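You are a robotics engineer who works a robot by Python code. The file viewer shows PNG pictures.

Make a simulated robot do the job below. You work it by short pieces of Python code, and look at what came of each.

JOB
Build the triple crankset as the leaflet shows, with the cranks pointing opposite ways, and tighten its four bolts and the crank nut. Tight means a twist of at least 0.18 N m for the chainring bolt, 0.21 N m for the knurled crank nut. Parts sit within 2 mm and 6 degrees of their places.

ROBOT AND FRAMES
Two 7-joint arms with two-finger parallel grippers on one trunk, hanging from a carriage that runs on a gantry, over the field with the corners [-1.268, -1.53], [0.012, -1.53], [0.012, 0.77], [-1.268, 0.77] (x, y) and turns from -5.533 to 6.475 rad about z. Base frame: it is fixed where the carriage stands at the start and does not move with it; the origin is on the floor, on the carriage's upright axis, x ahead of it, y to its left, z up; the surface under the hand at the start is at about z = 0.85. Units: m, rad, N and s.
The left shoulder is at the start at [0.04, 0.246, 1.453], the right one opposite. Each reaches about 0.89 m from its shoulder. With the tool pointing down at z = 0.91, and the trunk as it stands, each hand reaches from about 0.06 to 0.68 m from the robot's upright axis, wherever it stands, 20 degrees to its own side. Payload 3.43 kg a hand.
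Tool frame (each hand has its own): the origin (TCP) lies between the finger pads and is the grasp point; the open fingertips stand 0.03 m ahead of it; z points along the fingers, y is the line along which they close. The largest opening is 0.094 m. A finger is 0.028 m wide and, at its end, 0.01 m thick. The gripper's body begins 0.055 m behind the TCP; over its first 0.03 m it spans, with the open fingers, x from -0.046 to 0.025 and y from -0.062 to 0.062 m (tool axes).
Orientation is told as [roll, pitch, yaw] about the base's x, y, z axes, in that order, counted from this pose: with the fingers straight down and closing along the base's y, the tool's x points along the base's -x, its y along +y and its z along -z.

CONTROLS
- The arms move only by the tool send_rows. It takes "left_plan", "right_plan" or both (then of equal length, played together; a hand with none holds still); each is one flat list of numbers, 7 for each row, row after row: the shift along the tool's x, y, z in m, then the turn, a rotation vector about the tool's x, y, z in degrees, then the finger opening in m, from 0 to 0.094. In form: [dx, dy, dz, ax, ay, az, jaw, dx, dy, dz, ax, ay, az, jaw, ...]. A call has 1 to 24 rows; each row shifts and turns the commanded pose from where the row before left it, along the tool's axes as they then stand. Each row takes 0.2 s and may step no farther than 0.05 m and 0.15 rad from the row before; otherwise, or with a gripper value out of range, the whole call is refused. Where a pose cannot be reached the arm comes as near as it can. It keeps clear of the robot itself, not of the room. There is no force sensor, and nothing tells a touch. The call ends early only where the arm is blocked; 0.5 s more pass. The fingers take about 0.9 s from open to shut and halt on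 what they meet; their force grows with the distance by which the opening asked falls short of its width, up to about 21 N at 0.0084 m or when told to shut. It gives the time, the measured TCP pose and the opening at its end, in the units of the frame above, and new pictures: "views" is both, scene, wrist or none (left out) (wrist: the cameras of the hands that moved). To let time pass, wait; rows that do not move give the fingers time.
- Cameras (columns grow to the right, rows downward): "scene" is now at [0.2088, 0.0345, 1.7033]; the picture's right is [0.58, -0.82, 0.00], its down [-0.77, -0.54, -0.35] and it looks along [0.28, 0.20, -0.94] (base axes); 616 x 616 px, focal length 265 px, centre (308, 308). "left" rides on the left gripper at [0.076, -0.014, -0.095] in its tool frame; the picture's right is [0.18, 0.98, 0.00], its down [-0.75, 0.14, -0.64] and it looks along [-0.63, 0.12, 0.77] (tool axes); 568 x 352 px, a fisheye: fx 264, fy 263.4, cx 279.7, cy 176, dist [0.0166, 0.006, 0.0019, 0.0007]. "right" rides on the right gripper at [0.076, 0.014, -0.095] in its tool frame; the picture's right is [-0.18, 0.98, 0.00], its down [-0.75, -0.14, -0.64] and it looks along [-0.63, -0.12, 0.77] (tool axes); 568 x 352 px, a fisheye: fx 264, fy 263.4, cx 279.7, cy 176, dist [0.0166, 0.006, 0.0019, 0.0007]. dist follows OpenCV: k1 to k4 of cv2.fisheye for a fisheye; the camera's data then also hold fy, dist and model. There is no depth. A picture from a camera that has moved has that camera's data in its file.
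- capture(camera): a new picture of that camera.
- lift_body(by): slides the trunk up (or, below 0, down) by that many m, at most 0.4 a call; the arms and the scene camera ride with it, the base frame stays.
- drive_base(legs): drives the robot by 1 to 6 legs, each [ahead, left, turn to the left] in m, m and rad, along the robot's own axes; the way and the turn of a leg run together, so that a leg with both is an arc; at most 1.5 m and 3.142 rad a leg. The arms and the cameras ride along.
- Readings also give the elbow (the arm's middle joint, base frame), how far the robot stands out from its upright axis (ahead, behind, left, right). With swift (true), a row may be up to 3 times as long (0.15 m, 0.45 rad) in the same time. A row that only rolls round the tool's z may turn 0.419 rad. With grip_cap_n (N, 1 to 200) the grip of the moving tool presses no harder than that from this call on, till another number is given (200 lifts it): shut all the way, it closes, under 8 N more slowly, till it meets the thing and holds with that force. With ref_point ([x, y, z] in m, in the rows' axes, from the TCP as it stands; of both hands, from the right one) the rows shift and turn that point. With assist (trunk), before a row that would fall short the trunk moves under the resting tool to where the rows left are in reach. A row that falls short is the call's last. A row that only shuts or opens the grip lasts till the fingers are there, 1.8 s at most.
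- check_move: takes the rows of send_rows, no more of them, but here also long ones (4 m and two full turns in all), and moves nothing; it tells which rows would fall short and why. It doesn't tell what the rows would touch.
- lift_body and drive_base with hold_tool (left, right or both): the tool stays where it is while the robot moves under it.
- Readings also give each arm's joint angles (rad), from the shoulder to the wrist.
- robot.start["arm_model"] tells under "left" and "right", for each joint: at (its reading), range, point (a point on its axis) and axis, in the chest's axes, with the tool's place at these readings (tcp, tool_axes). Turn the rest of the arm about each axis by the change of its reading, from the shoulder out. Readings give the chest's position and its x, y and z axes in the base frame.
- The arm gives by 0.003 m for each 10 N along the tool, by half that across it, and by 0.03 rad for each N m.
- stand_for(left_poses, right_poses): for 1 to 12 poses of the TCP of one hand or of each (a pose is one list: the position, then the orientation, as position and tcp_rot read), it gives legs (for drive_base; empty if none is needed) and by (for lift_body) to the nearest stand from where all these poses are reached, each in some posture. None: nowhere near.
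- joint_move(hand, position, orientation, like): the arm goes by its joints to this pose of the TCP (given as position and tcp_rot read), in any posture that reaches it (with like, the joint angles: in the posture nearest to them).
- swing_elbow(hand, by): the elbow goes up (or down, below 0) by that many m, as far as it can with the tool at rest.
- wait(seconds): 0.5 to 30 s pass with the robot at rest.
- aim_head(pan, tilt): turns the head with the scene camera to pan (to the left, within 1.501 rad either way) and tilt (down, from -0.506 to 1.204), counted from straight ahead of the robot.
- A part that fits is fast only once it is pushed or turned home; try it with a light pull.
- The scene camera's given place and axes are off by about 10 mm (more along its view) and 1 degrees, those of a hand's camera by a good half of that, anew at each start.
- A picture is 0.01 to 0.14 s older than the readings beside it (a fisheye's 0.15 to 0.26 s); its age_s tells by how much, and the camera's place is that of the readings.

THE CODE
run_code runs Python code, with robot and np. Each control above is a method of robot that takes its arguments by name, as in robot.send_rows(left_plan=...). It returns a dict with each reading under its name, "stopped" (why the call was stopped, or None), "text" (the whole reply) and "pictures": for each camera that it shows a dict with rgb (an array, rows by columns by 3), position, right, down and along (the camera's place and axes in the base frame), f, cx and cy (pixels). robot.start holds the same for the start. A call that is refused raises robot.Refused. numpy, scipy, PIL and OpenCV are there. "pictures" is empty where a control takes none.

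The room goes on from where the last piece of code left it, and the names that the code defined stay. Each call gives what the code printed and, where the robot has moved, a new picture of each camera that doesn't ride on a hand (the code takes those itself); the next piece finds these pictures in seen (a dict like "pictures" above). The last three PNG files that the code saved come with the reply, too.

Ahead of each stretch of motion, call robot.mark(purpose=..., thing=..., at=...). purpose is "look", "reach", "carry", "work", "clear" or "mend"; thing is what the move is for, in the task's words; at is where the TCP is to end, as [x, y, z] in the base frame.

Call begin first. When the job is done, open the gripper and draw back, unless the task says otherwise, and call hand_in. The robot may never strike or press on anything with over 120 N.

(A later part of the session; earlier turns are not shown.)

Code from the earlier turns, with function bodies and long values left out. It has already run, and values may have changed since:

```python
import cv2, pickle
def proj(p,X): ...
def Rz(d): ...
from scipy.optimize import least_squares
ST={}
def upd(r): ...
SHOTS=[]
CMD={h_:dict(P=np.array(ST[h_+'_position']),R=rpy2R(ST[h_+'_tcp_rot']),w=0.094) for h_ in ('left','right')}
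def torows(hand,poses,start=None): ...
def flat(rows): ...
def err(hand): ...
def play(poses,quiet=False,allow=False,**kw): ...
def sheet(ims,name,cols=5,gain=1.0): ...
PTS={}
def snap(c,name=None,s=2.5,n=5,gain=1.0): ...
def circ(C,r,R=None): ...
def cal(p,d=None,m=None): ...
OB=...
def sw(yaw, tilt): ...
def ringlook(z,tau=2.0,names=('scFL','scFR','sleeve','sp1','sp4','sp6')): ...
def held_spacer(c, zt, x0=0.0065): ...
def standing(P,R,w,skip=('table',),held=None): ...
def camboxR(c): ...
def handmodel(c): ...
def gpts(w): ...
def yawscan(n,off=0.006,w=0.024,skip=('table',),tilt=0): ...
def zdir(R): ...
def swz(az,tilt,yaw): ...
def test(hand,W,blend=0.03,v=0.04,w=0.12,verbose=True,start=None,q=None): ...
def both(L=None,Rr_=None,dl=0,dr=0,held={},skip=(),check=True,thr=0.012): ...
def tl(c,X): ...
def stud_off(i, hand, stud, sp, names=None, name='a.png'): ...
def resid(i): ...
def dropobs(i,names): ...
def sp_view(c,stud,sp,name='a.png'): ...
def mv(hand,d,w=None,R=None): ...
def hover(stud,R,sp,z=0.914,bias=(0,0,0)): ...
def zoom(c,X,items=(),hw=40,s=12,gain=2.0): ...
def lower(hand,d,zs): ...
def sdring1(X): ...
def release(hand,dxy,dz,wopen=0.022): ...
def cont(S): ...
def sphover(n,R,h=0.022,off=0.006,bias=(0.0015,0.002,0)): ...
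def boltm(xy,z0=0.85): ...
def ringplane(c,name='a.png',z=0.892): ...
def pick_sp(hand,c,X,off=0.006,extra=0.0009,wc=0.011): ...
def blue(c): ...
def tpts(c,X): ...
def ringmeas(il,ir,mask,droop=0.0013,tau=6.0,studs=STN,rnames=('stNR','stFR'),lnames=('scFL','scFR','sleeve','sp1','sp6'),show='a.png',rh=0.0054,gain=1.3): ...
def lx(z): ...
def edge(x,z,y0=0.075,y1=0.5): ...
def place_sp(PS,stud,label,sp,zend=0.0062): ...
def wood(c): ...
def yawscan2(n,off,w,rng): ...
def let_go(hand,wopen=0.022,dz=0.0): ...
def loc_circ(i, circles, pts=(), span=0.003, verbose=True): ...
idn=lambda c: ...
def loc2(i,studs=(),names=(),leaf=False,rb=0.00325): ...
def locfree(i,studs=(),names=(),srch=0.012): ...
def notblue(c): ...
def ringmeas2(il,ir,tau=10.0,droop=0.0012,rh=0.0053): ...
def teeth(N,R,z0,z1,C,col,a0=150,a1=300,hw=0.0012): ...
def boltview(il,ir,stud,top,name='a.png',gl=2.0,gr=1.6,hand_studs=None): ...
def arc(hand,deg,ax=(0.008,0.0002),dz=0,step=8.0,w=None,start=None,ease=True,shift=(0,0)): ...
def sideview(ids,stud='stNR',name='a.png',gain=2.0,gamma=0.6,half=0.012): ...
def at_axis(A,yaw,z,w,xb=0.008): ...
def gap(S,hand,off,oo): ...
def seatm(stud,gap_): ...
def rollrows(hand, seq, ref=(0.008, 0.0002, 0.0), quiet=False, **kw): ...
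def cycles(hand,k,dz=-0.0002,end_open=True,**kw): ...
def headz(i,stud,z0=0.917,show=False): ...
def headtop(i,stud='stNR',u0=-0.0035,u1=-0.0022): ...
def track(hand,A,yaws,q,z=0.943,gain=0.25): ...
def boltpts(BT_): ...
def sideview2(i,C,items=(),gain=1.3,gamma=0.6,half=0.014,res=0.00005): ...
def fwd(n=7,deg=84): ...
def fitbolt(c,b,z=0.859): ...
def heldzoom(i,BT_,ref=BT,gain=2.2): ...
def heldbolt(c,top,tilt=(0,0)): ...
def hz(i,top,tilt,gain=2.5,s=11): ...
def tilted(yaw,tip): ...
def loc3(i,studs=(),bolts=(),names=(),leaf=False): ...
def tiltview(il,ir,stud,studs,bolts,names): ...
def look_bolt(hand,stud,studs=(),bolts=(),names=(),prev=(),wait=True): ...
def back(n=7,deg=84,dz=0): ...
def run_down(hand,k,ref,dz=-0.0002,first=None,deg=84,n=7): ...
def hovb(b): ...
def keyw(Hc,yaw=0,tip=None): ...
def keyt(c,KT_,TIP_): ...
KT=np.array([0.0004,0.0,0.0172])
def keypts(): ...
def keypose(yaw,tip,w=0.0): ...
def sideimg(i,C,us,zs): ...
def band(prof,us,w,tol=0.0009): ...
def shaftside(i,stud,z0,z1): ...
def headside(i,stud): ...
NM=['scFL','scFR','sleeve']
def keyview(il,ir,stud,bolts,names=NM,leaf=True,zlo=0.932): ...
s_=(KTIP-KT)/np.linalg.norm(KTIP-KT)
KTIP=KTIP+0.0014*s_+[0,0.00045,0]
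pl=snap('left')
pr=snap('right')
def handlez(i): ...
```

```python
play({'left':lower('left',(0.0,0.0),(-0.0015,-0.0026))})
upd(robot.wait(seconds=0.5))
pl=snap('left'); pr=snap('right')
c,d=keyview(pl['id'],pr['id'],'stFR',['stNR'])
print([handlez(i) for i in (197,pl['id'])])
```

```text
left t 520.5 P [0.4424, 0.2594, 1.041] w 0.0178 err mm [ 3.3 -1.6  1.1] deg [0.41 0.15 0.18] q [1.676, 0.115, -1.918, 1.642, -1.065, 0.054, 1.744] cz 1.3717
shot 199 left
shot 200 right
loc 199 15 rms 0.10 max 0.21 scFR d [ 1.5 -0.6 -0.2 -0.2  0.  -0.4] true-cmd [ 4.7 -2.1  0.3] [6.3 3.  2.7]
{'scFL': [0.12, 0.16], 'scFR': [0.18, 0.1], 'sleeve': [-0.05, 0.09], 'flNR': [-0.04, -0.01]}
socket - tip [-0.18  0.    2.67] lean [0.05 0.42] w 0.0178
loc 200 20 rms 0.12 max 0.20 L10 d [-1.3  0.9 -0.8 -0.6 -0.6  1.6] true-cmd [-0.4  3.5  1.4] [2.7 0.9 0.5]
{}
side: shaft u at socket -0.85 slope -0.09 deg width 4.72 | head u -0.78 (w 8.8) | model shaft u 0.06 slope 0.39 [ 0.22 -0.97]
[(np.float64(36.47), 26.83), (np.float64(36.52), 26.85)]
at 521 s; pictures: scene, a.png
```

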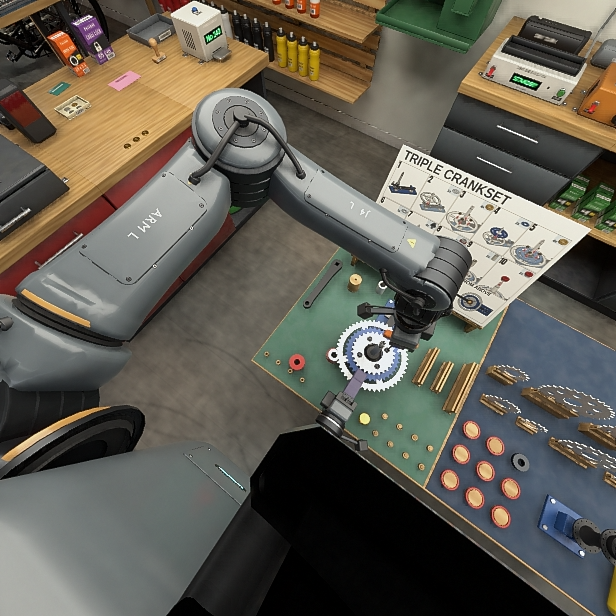

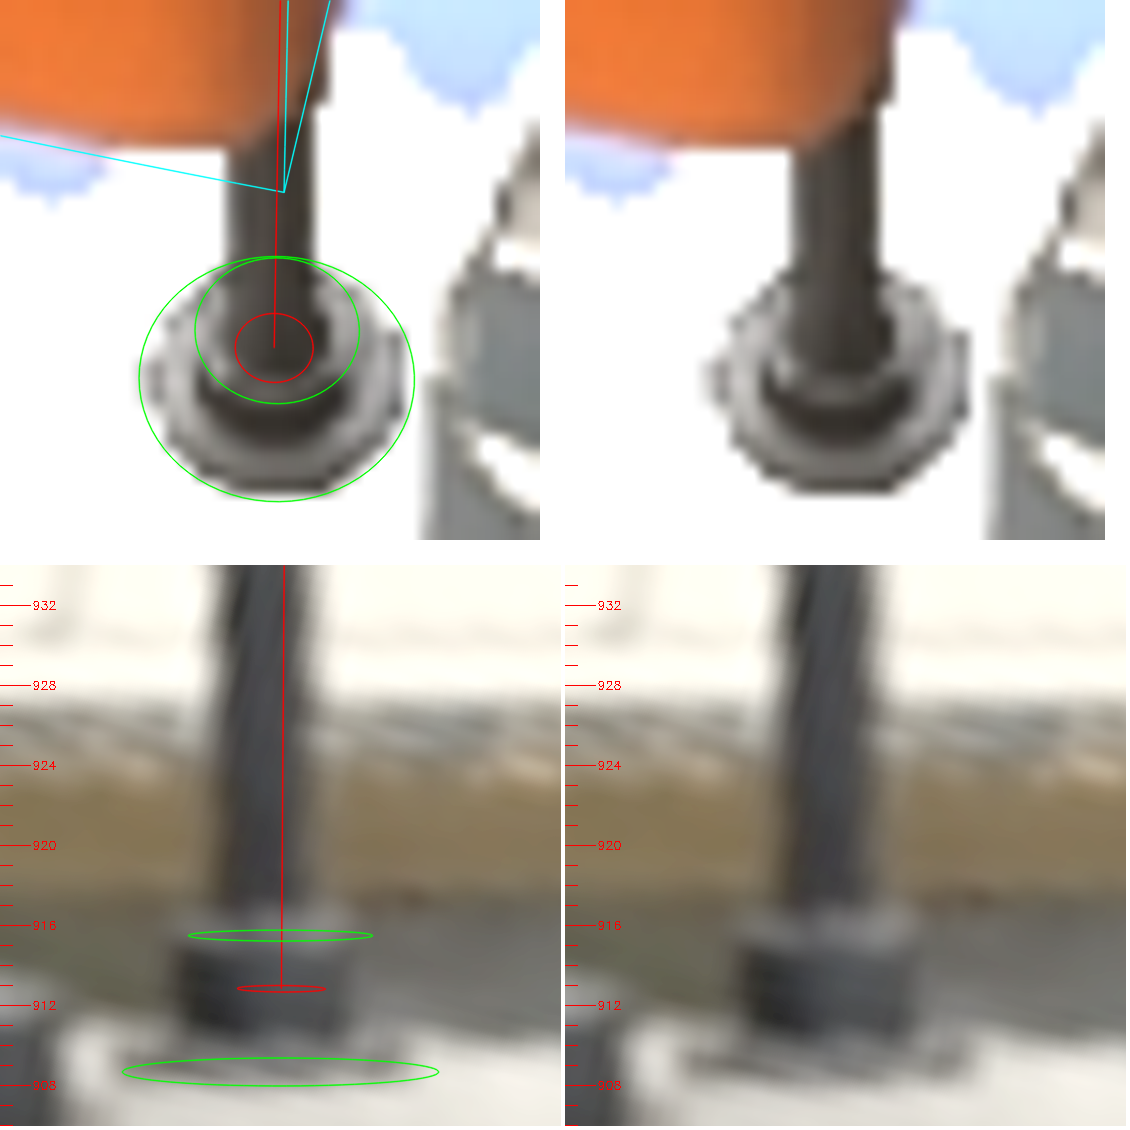

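```python
def keyturn(deg,dz=0,n=None,d=(0,0)):
    c=CMD['left']; A=c['P']+c['R']@KTIP; n=n or int(np.ceil(abs(deg)/7.6))
    return [(A+Rz(-deg*t)@(c['P']-A)+np.array([d[0],d[1],dz])*t,Rz(-deg*t)@c['R'],c['w']) for t in np.arange(1,n+1)/n]
def yaw_now():
    x=CMD['left']['R'][:,1]; return np.degrees(np.arctan2(-x[0],x[1]))
def keystep(deg,dz=0):
    play({'left':keyturn(deg,dz)},quiet=True); e,a_=err('left')
    print('yaw %.0f t %.1f w %.1f err'%(yaw_now(),ST['time'],ST['left_width']*1000),np.round(e,1),np.round(a_,2),'J7',ST['left_joint angles'][6]); return ST['left_width'],a_[2]
W0=0.0178
for k in range(3):
    w_,ye=keystep(15,-0.0008 if k==0 else 0)
    if w_>W0+0.0006 or ye>0.8: break
upd(robot.wait(seconds=0.5))
pl=snap('left','l.png',gain=1.2); pr=snap('right')
c,d=keyview(pl['id'],pr['id'],'stFR',['stNR','stFL'])
print([handlez(i) for i in (199,pl['id'])])
```

```text
yaw -93 t 521.9 w 17.8 err [ 2.3 -1.3  1.8] [ 0.18 -0.35  0.24] J7 1.48
yaw -108 t 522.6 w 17.8 err [ 3.6 -1.5  0.5] [0.23 0.05 0.21] J7 1.22
yaw -123 t 523.4 w 17.8 err [ 4.6 -2.4  1.4] [ 0.53 -0.08  0.06] J7 0.962
shot 201 left
shot 202 right
fail scFL 201
fail sleeve 201
loc 201 10 rms 0.11 max 0.25 scFR d [ 0.2 -0.3  0.  -0.5 -0.1 -0.2] true-cmd [ 3.8 -2.9  1.3] [ 9.1 -1.5  0.4]
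{'scFR': [0.07, 0.24], 'flFL': [-0.02, -0.04]}
socket - tip [0.15 0.47 2.54] lean [0.28 0.4 ] w 0.0178
loc 202 20 rms 0.12 max 0.23 L10 d [-1.3  0.9 -0.8 -0.6 -0.6  1.6] true-cmd [-0.3  3.6  1.5] [2.9 0.8 0.5]
{}
side: shaft u at socket -0.82 slope -0.13 deg width 4.55 | head u -0.78 (w 9.0) | model shaft u 0.44 slope 0.32 [ 0.22 -0.97]
[(np.float64(36.52), 26.85), (np.float64(36.26), 27.25)]
at 524 s; pictures: scene, l.png, a.png
```

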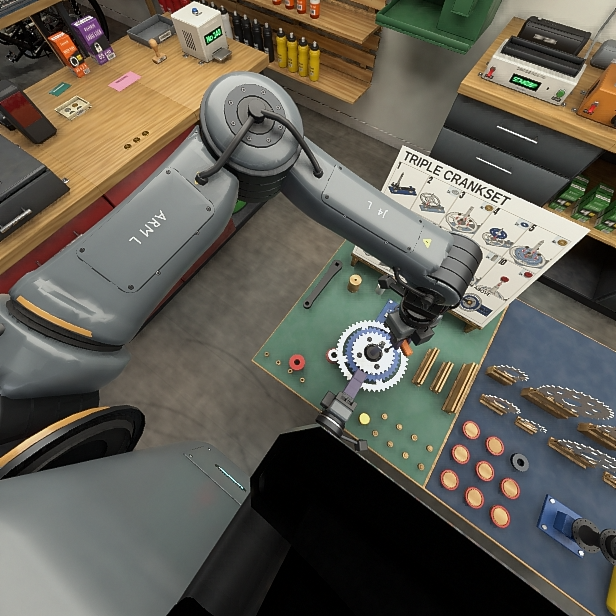

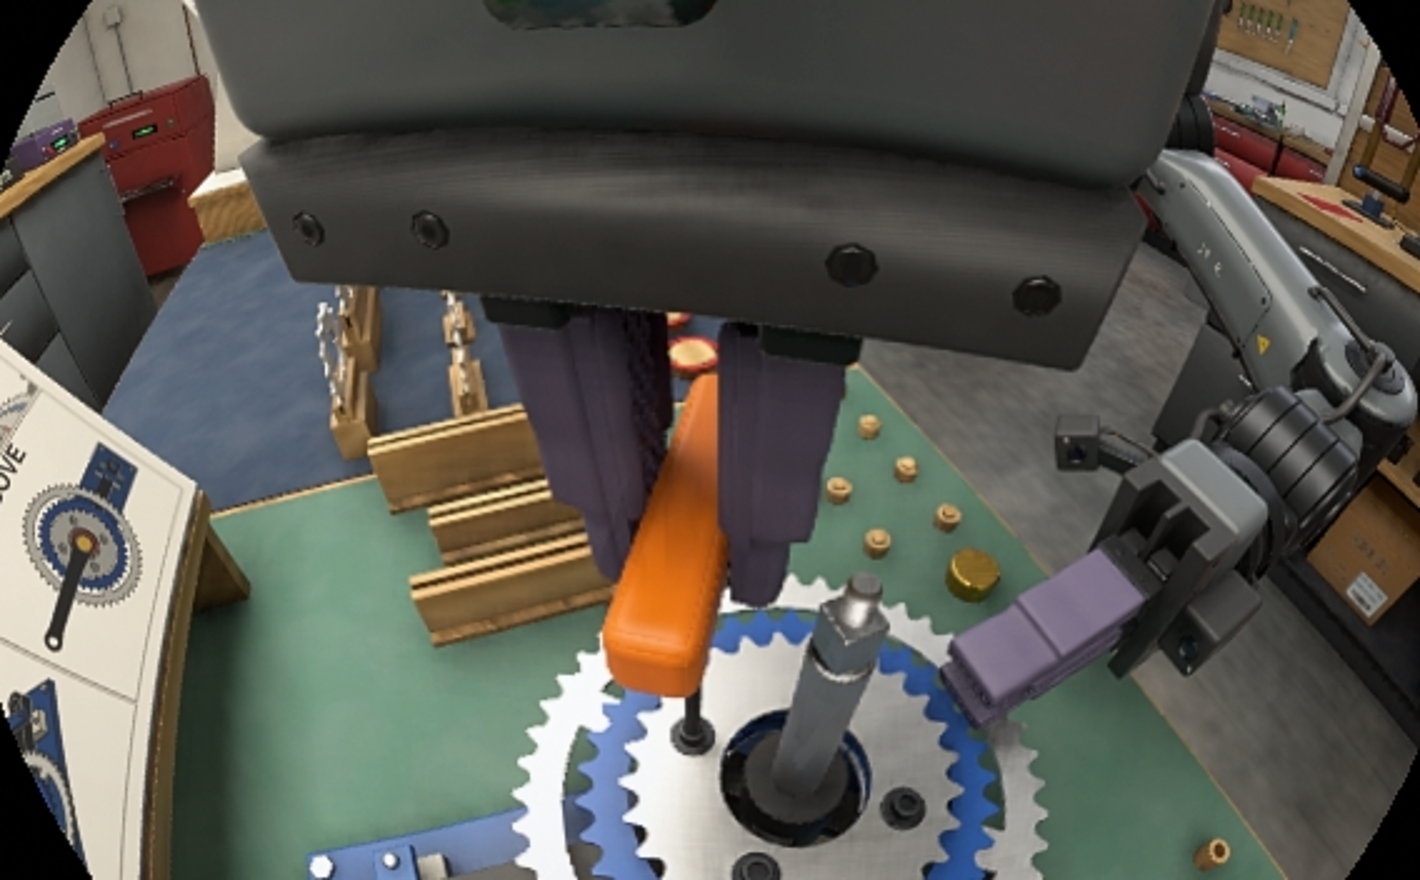

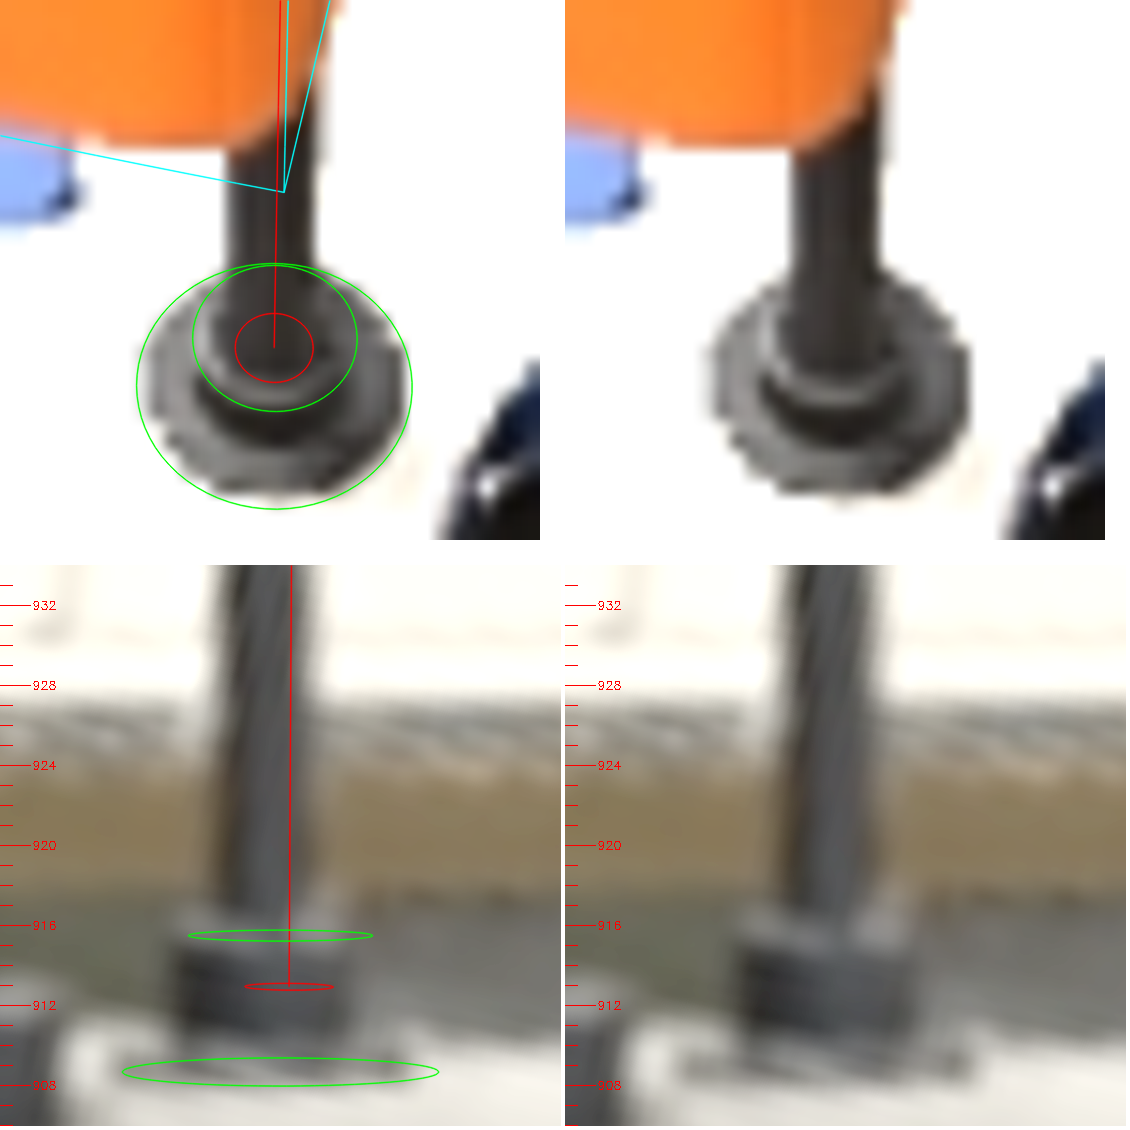

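```python
S=keyturn(75); E_=np.array([0.004,-0.0025,0.001])
def keygap(S,E_):
    o=[]
    for P,R,w in S:
        X=P+E_+np.r_[keypts(),gpts(0.018)[0]]@R.T; o.append(round(min(OB[n](X).min() for n in ('thread','square','spindle'))*1000,1))
    return o
print(keygap(S,E_)); print(robot.check_move(left_plan=flat(torows('left',S)))['text'])
for k in range(5):
    w_,ye=keystep(15)
    if w_>W0+0.0006 or ye>0.8: break
upd(robot.wait(seconds=0.5))
pl=snap('left','l.png',gain=1.2); pr=snap('right')
c,d=keyview(pl['id'],pr['id'],'stFR',['stNR','stFL','stNL'],[],False)
print([handlez(i) for i in (201,pl['id'])])
```

```text
[np.float64(10.7), np.float64(11.1), np.float64(11.1), np.float64(10.6), np.float64(9.9), np.float64(8.9), np.float64(8.2), np.float64(8.9), np.float64(9.2), np.float64(5.1)]
every row is in reach
yaw -138 t 524.6 w 17.8 err [ 4.2 -2.   1.3] [ 0.37 -0.24  0.18] J7 0.709
yaw -153 t 525.3 w 17.8 err [ 5.3 -2.7  1. ] [0.37 0.15 0.41] J7 0.473
yaw -168 t 526.0 w 17.8 err [ 5.3 -1.9  1. ] [0.   0.26 0.11] J7 0.229
yaw 177 t 526.9 w 17.8 err [ 3.8 -2.1  0.8] [ 0.06  0.14 -0.02] J7 -0.044
yaw 162 t 527.8 w 17.8 err [ 3.7 -1.9  0.8] [ 0.1  -0.06 -0.04] J7 -0.326
shot 203 left
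shot 204 right
loc 203 2 rms 0.07 max 0.10 flFL d [ 0.3 -0.7 -0.3 -0.6 -0.2 -0.1] true-cmd [ 3.6 -2.2  0.8] [ 2.7 -0.4  0.5]
{'flNL': [0.0, 0.02], 'flFL': [0.07, -0.07]}
socket - tip [0.49 0.53 3.  ] lean [-0.05 -0.07] w 0.0178
loc 204 20 rms 0.11 max 0.20 L38 d [-1.1  0.7 -0.9  0.4  0.   0.9] true-cmd [-0.2  3.4  1.5] [2.7 0.4 0.8]
{}
side: shaft u at socket -1.03 slope 0.32 deg width 5.25 | head u -0.73 (w 9.1) | model shaft u 0.41 slope -0.05 [ 0.22 -0.97]
[(np.float64(36.26), 27.25), (np.float64(34.3), 28.39)]
at 528 s; pictures: scene, l.png, a.png
```

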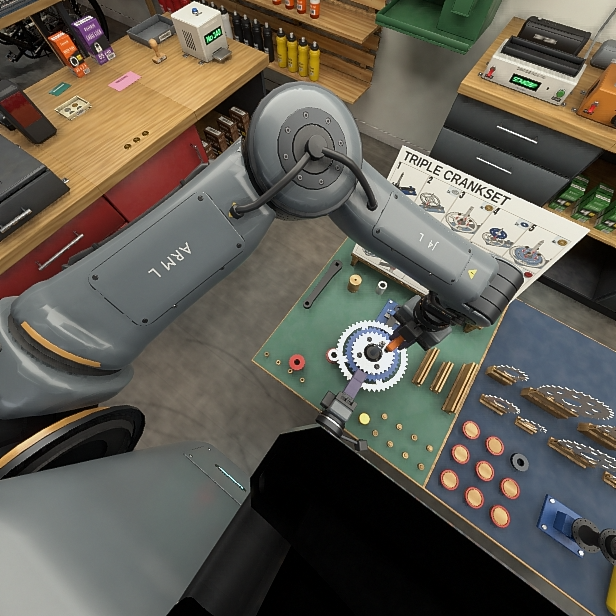

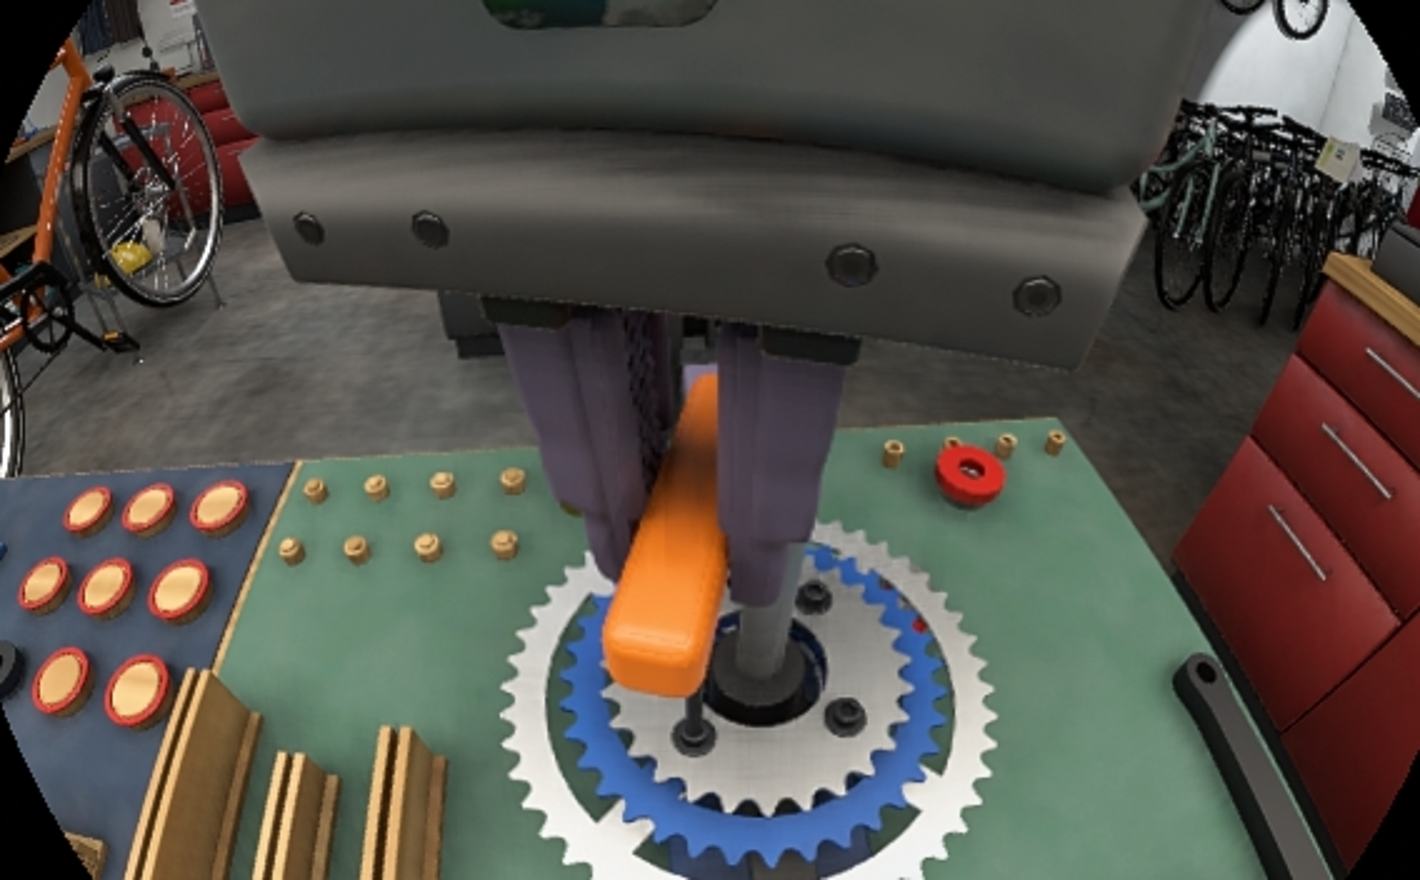

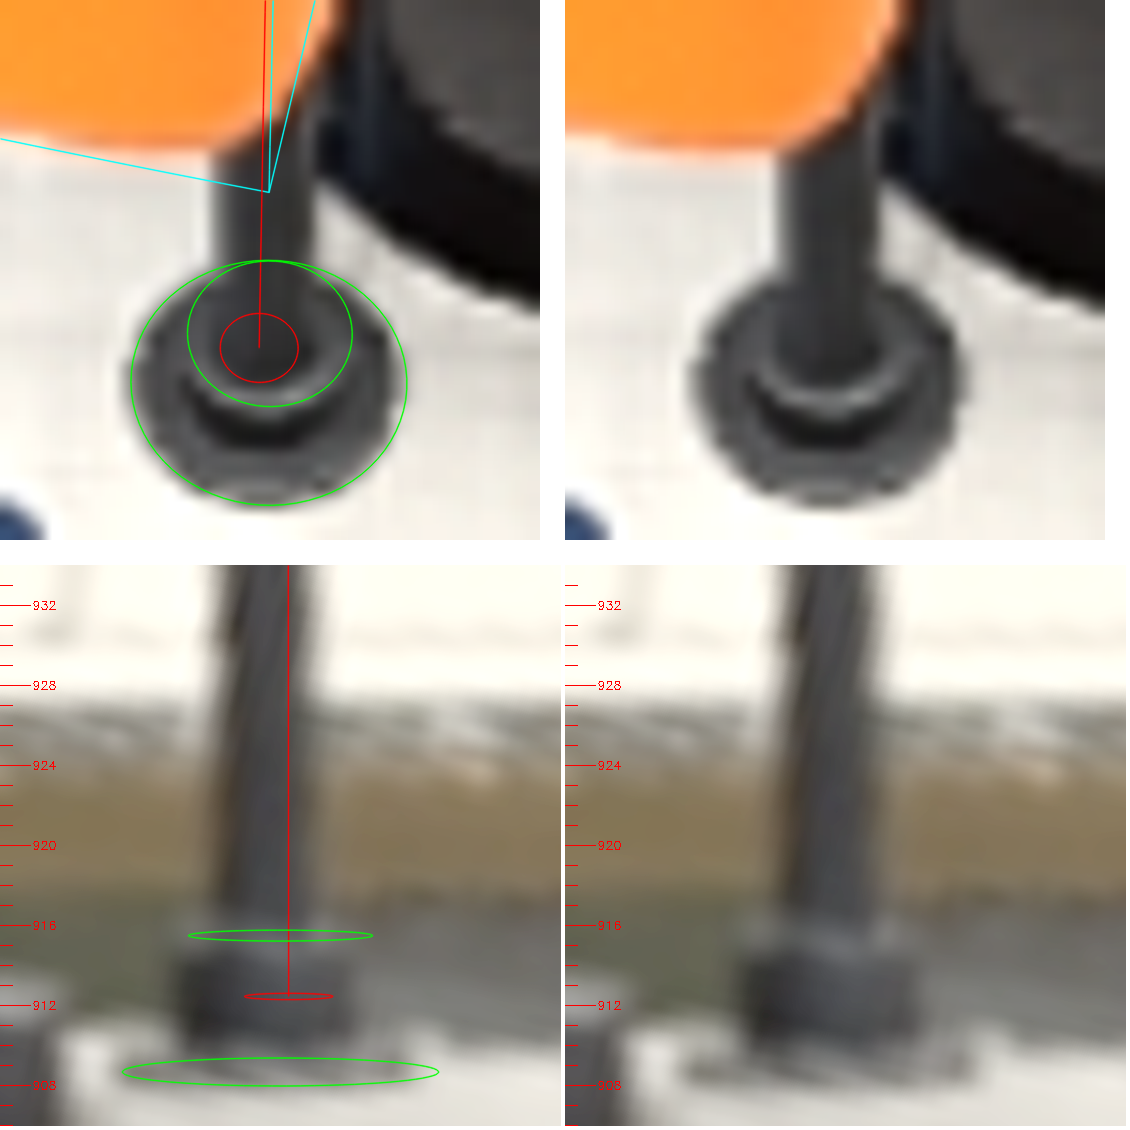

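```python
def zprof(i,stud,u0,u1,z0=0.905,z1=0.919):
    zs=np.arange(z0,z1,0.00005); im,_=sideimg(i,PTS[stud],np.arange(u0,u1,0.0002),zs); return zs,im.mean(1)
import matplotlib; matplotlib.use('Agg'); import matplotlib.pyplot as plt
fig,ax=plt.subplots(2,2,figsize=(15,9))
for i in (194,200,202,204):
    for k,s in enumerate(('stFR','stNR')):
        zs,p=zprof(i,s,-0.004,0.002); ax[k,0].plot(zs*1000,p,label=str(i)); zs,p=zprof(i,s,0.0042,0.0062); ax[k,1].plot(zs*1000,p)
ax[0,0].legend()
for a_ in ax.ravel(): a_.grid()
plt.savefig('a.png'); plt.close()
sheet([sideview2(i,np.r_[PTS['stFR'][:2],0.912]+[0,0.006,0],half=0.016,res=0.00005,gamma=0.8) for i in (194,204)],'b.png',2)
```

```text
Traceback (most recent call last):
  File "code266", line 3, in <module>
    import matplotlib; matplotlib.use('Agg'); import matplotlib.pyplot as plt
    ^^^^^^^^^^^^^^^^^
ModuleNotFoundError: No module named 'matplotlib'
at 528 s; pictures: none, as the robot has not moved
```

```python
def plot(curves,xr,yr,W_=700,H_=420,step=1):
    im=np.full((H_,W_,3),255,np.uint8); X=lambda x:(np.array(x)-xr[0])/(xr[1]-xr[0])*W_; Y=lambda y:H_-(np.array(y)-yr[0])/(yr[1]-yr[0])*H_
    for x in np.arange(np.ceil(xr[0]),xr[1],step): cv2.line(im,(int(X(x)),0),(int(X(x)),H_),(220,220,220),1); cv2.putText(im,'%g'%x,(int(X(x))+2,H_-4),0,0.35,(0,0,0),1)
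    cols=[(255,0,0),(0,160,0),(0,0,255),(0,0,0),(200,0,200),(0,180,180),(200,150,0)]
    for k,(x,y,l) in enumerate(curves): cv2.polylines(im,[np.round(np.c_[X(x),Y(y)]*16).astype(np.int32)],False,cols[k%7],1,cv2.LINE_AA,4); cv2.putText(im,str(l),(5,15+14*k),0,0.45,cols[k%7],1)
    return im
ims=[]
for s in ('stFR','stNR'):
    for u in ((-0.0048,-0.0035),(0.0042,0.0062)):
        ims.append(plot([(zprof(i,s,*u)[0]*1000,zprof(i,s,*u)[1],'%s %d'%(s,i)) for i in (194,200,202,204)],(905,919),(0,220)))
sheet(ims,'a.png',2)
sheet([sideview2(i,np.r_[PTS['stFR'][:2],0.912]+[0,0.008,0],half=0.018,res=0.00005,gamma=0.8) for i in (194,204)],'b.png',2)
```

```text
at 528 s; pictures: a.png, b.png
```

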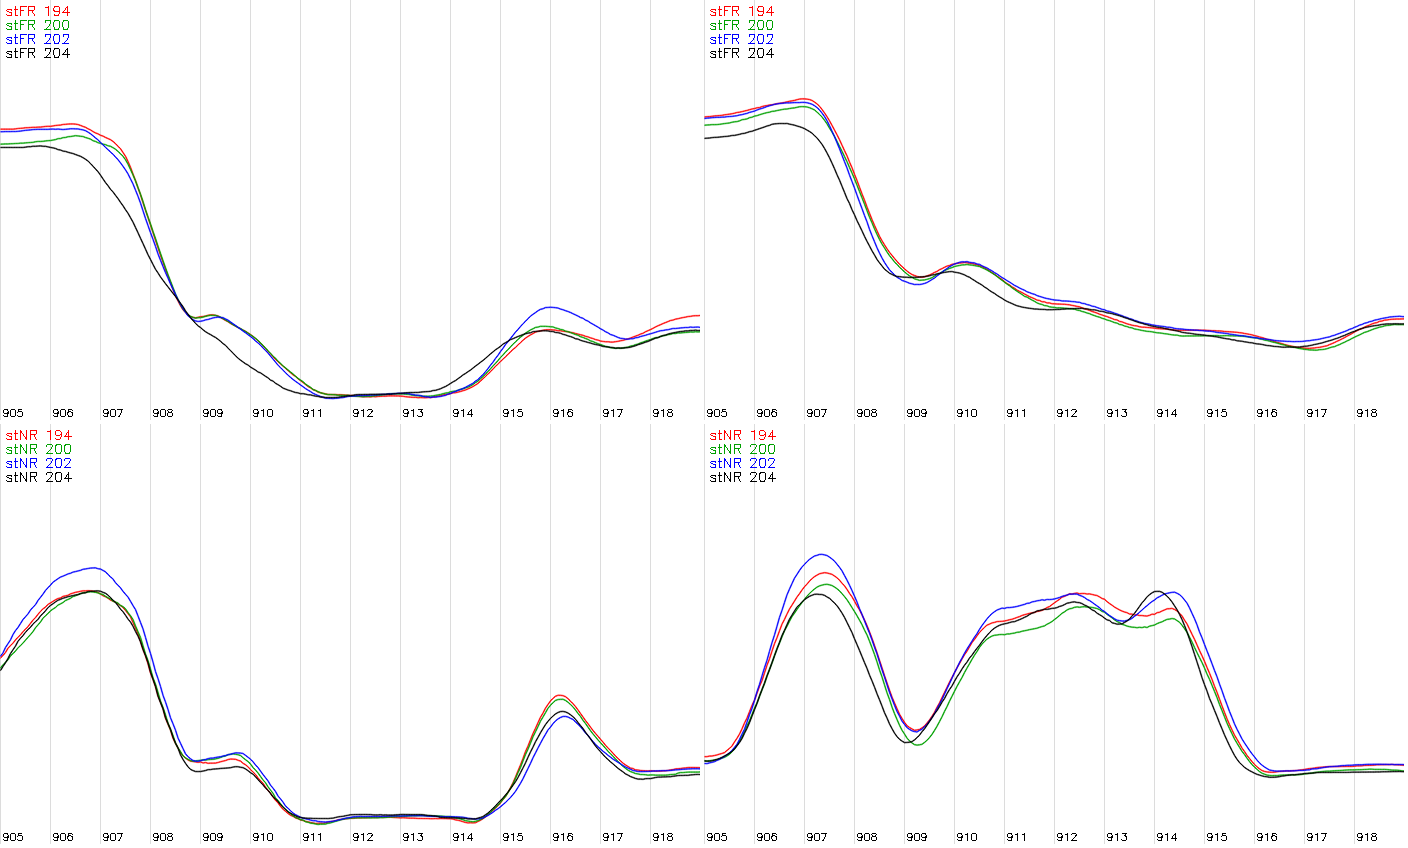

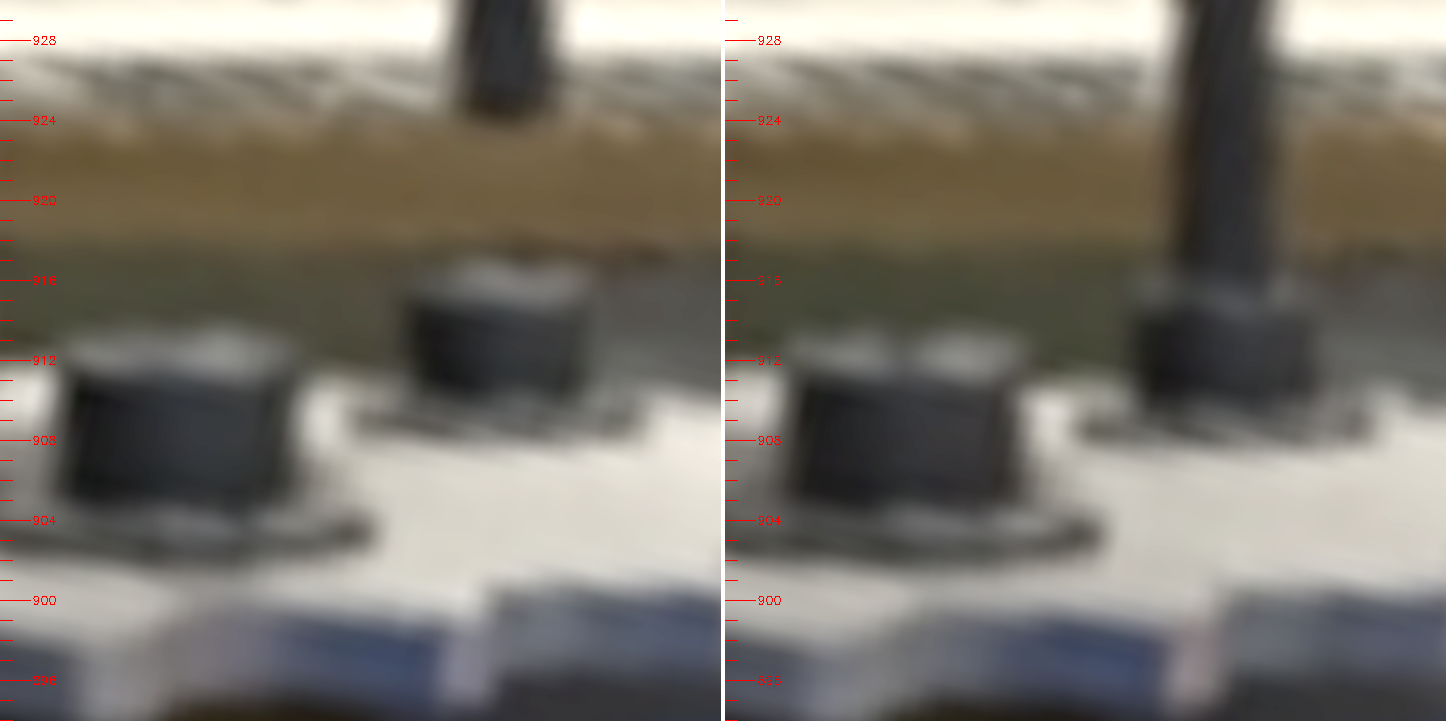

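```python
def key_back(deg,lift=0.009,down=0.0015):
    c=CMD['left']; S=[(c['P']+[0,0,z],c['R'],0.0) for z in (0.004,lift)]; A=S[-1][0]+c['R']@KTIP; n=int(np.ceil(deg/8.3))
    for t in np.arange(1,n+1)/n: S.append((A+Rz(deg*t)@(S[1][0]-A)-[0,0,down*t**2],Rz(deg*t)@c['R'],0.0))
    return S
S=key_back(123); print(keygap(S,E_))
play({'left':S})
upd(robot.wait(seconds=0.5))
pl=snap('left'); pr=snap('right')
c,d=keyview(pl['id'],pr['id'],'stFR',['stNR'])
```

```text
[np.float64(5.1), np.float64(6.2), np.float64(10.2), np.float64(9.5), np.float64(9.2), np.float64(10.3), np.float64(12.3), np.float64(13.8), np.float64(14.6), np.float64(14.6), np.float64(13.8), np.float64(12.4), np.float64(11.5), np.float64(11.7), np.float64(13.0), np.float64(10.1), np.float64(5.7)]
left t 532.0 P [0.4408, 0.2584, 1.0455] w 0.0178 err mm [ 1.9 -2.6 -1.1] deg [0.04 0.19 0.31] q [1.564, 0.147, -1.777, 1.635, -1.194, -0.051, 1.745] cz 1.3773
shot 205 left
shot 206 right
loc 205 16 rms 0.10 max 0.18 scFR d [-0.2 -0.2 -0.7  0.7  1.7 -0.5] true-cmd [ 1.4 -3.  -1.1] [0.8 0.8 1.8]
{'scFL': [0.17, 0.04], 'scFR': [0.16, 0.08], 'sleeve': [0.0, 0.13], 'flNR': [-0.16, -0.03]}
socket - tip [ 2.83  1.61 -2.55] lean [0.18 0.11] w 0.0178
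loc 206 20 rms 0.11 max 0.22 L38 d [-1.1  0.7 -0.9  0.4  0.1  0.9] true-cmd [-0.4  3.4  1.3] [2.8 0.6 0.8]
{}
side: shaft u at socket -0.45 slope -0.11 deg width 5.30 | head u -0.78 (w 9.1) | model shaft u 0.93 slope 0.06 [ 0.22 -0.97]
at 533 s; pictures: scene, a.png
```

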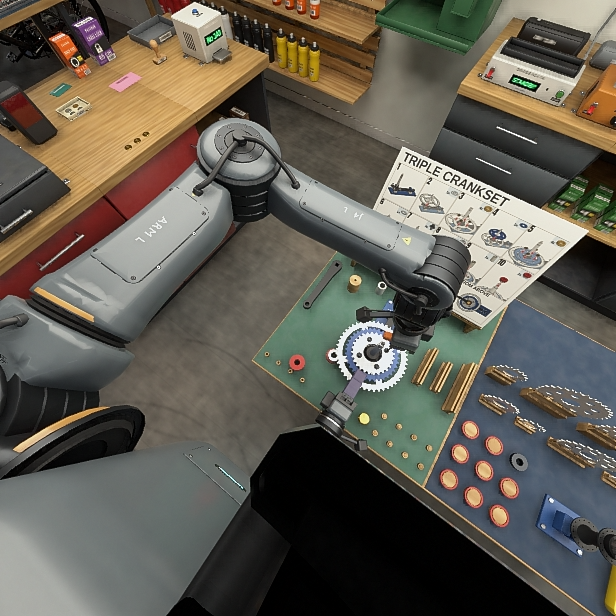

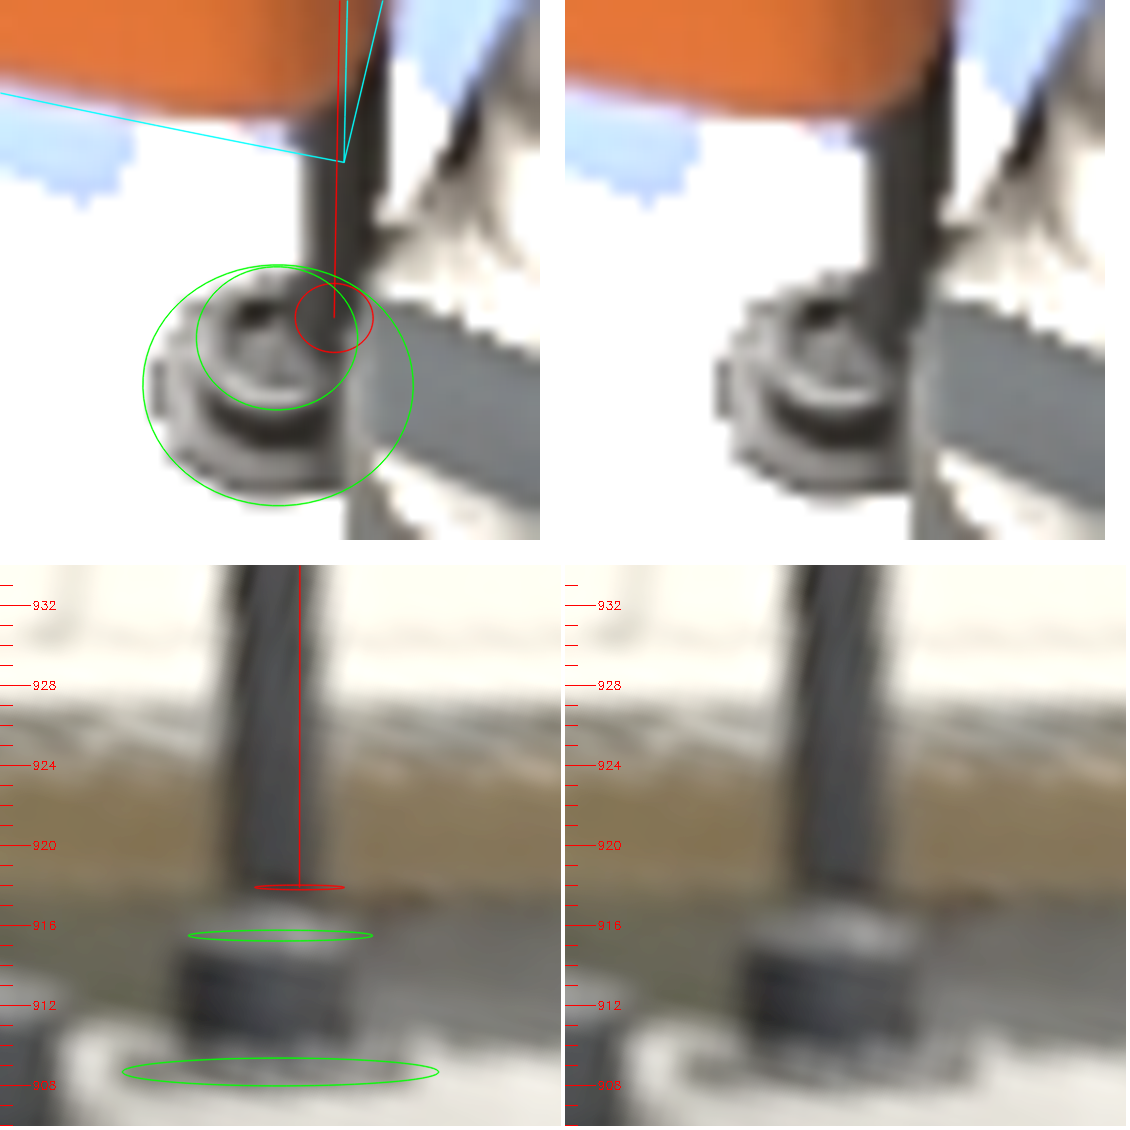

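```python
play({'left':lower('left',(0.0027,0.0009),(0.0,0.0))})
upd(robot.wait(seconds=0.5))
pl=snap('left'); pr=snap('right')
c,d=keyview(pl['id'],pr['id'],'stFR',['stNR'])
```

```text
left t 533.1 P [0.4425, 0.2594, 1.0451] w 0.0178 err mm [ 0.9 -2.5 -1.5] deg [-0.01 -0.06  0.01] q [1.564, 0.15, -1.777, 1.632, -1.192, -0.047, 1.735] cz 1.3773
shot 207 left
shot 208 right
loc 207 16 rms 0.08 max 0.19 scFR d [ 0.2 -0.1  0.1  1.  -0.2 -0.9] true-cmd [ 0.9 -2.7 -1.5] [0.8 0.1 1.1]
{'scFL': [0.12, 0.1], 'scFR': [0.17, 0.09], 'sleeve': [-0.01, 0.07], 'flNR': [-0.08, -0.04]}
socket - tip [ 0.62  0.38 -2.15] lean [0.22 0.11] w 0.0178
loc 208 20 rms 0.12 max 0.22 L38 d [-1.1  0.7 -0.9  0.3  0.   0.9] true-cmd [-0.4  3.4  1.3] [2.7 0.5 0.8]
{}
side: shaft u at socket -1.30 slope -0.08 deg width 5.30 | head u -0.68 (w 9.0) | model shaft u 0.23 slope 0.05 [ 0.22 -0.97]
at 534 s; pictures: scene, a.png
```

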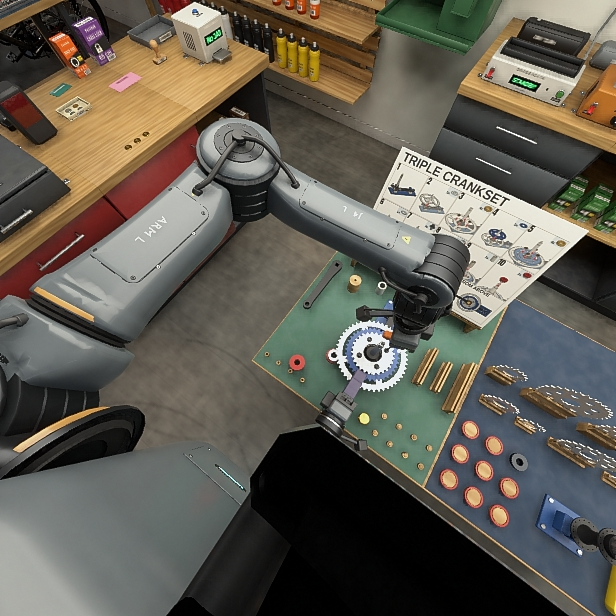

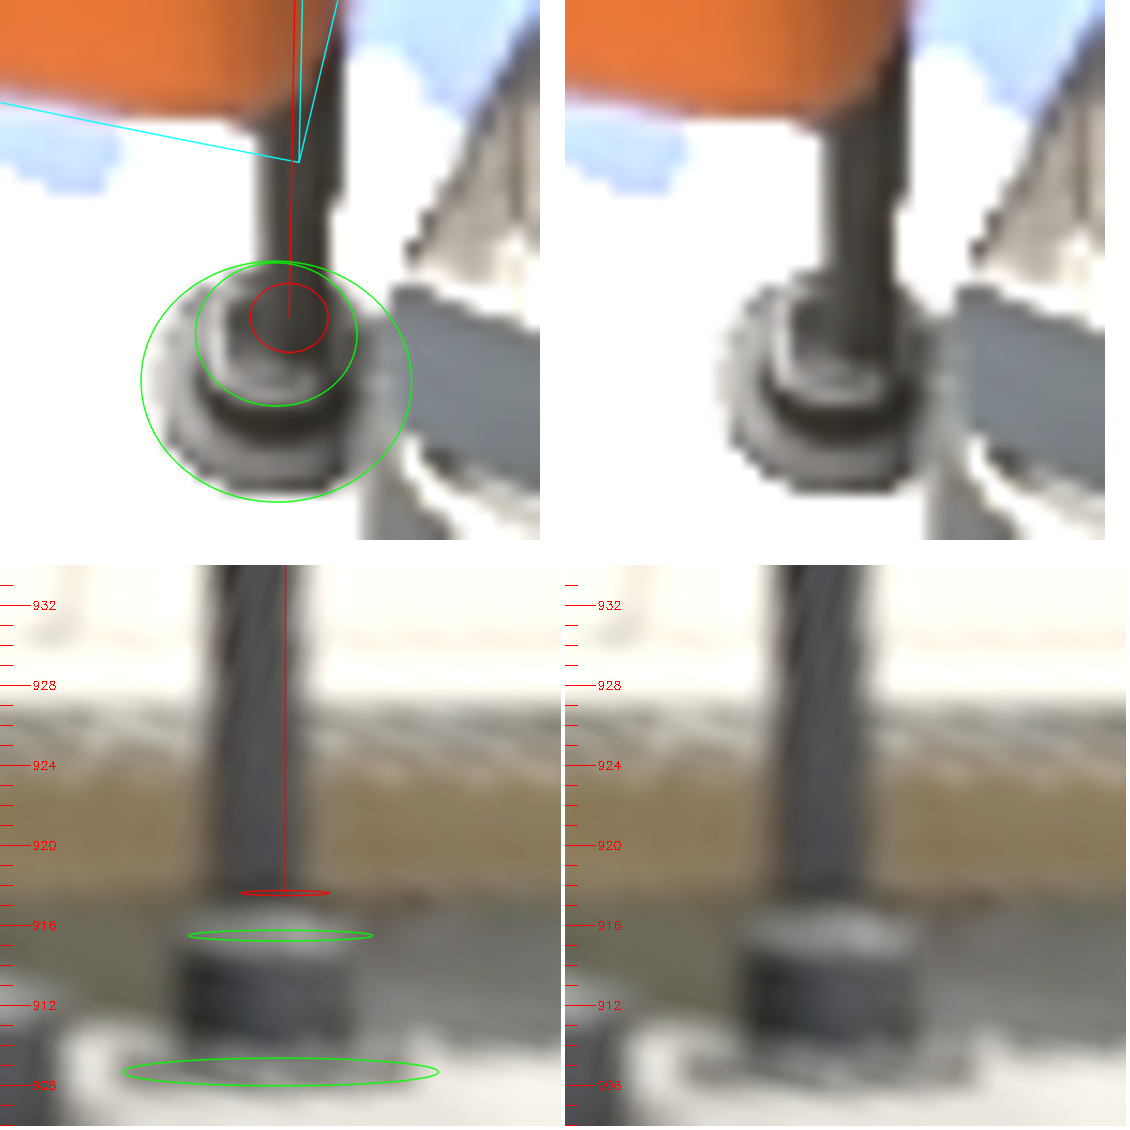

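```python
KTIP=KTIP+[0.0008,-0.0006,-0.00014]
play({'left':lower('left',(0.0013,-0.0002),(0.0,-0.001,-0.003,-0.0045))})
upd(robot.wait(seconds=0.5))
pl=snap('left'); pr=snap('right')
c,d=keyview(pl['id'],pr['id'],'stFR',['stNR'])
```

```text
left t 534.7 P [0.4435, 0.2594, 1.0424] w 0.0178 err mm [ 0.6 -2.3  0.3] deg [-0.43  0.18 -0.05] q [1.555, 0.155, -1.78, 1.625, -1.182, -0.049, 1.721] cz 1.3773
shot 209 left
shot 210 right
loc 209 16 rms 0.08 max 0.19 scFR d [ 1.2  0.2 -1.   0.5  0.7 -0. ] true-cmd [ 1.6 -1.2 -0.8] [-6.2  3.7  0.1]
{'scFL': [0.13, 0.06], 'scFR': [0.14, 0.12], 'sleeve': [-0.01, 0.05], 'flNR': [0.01, 0.01]}
socket - tip [-0.2  -0.65  1.64] lean [-0.4   0.03] w 0.0178
loc 210 19 rms 0.11 max 0.20 L41 d [-1.  -0.1 -1.   0.2  0.2 -0.5] true-cmd [-0.3  3.4  1.1] [2.8 0.3 0.3]
{}
side: shaft u at socket -1.12 slope -0.62 deg width 5.30 | head u -1.03 (w 9.5) | model shaft u -0.59 slope 0.12 [ 0.22 -0.97]
at 535 s; pictures: scene, a.png
```

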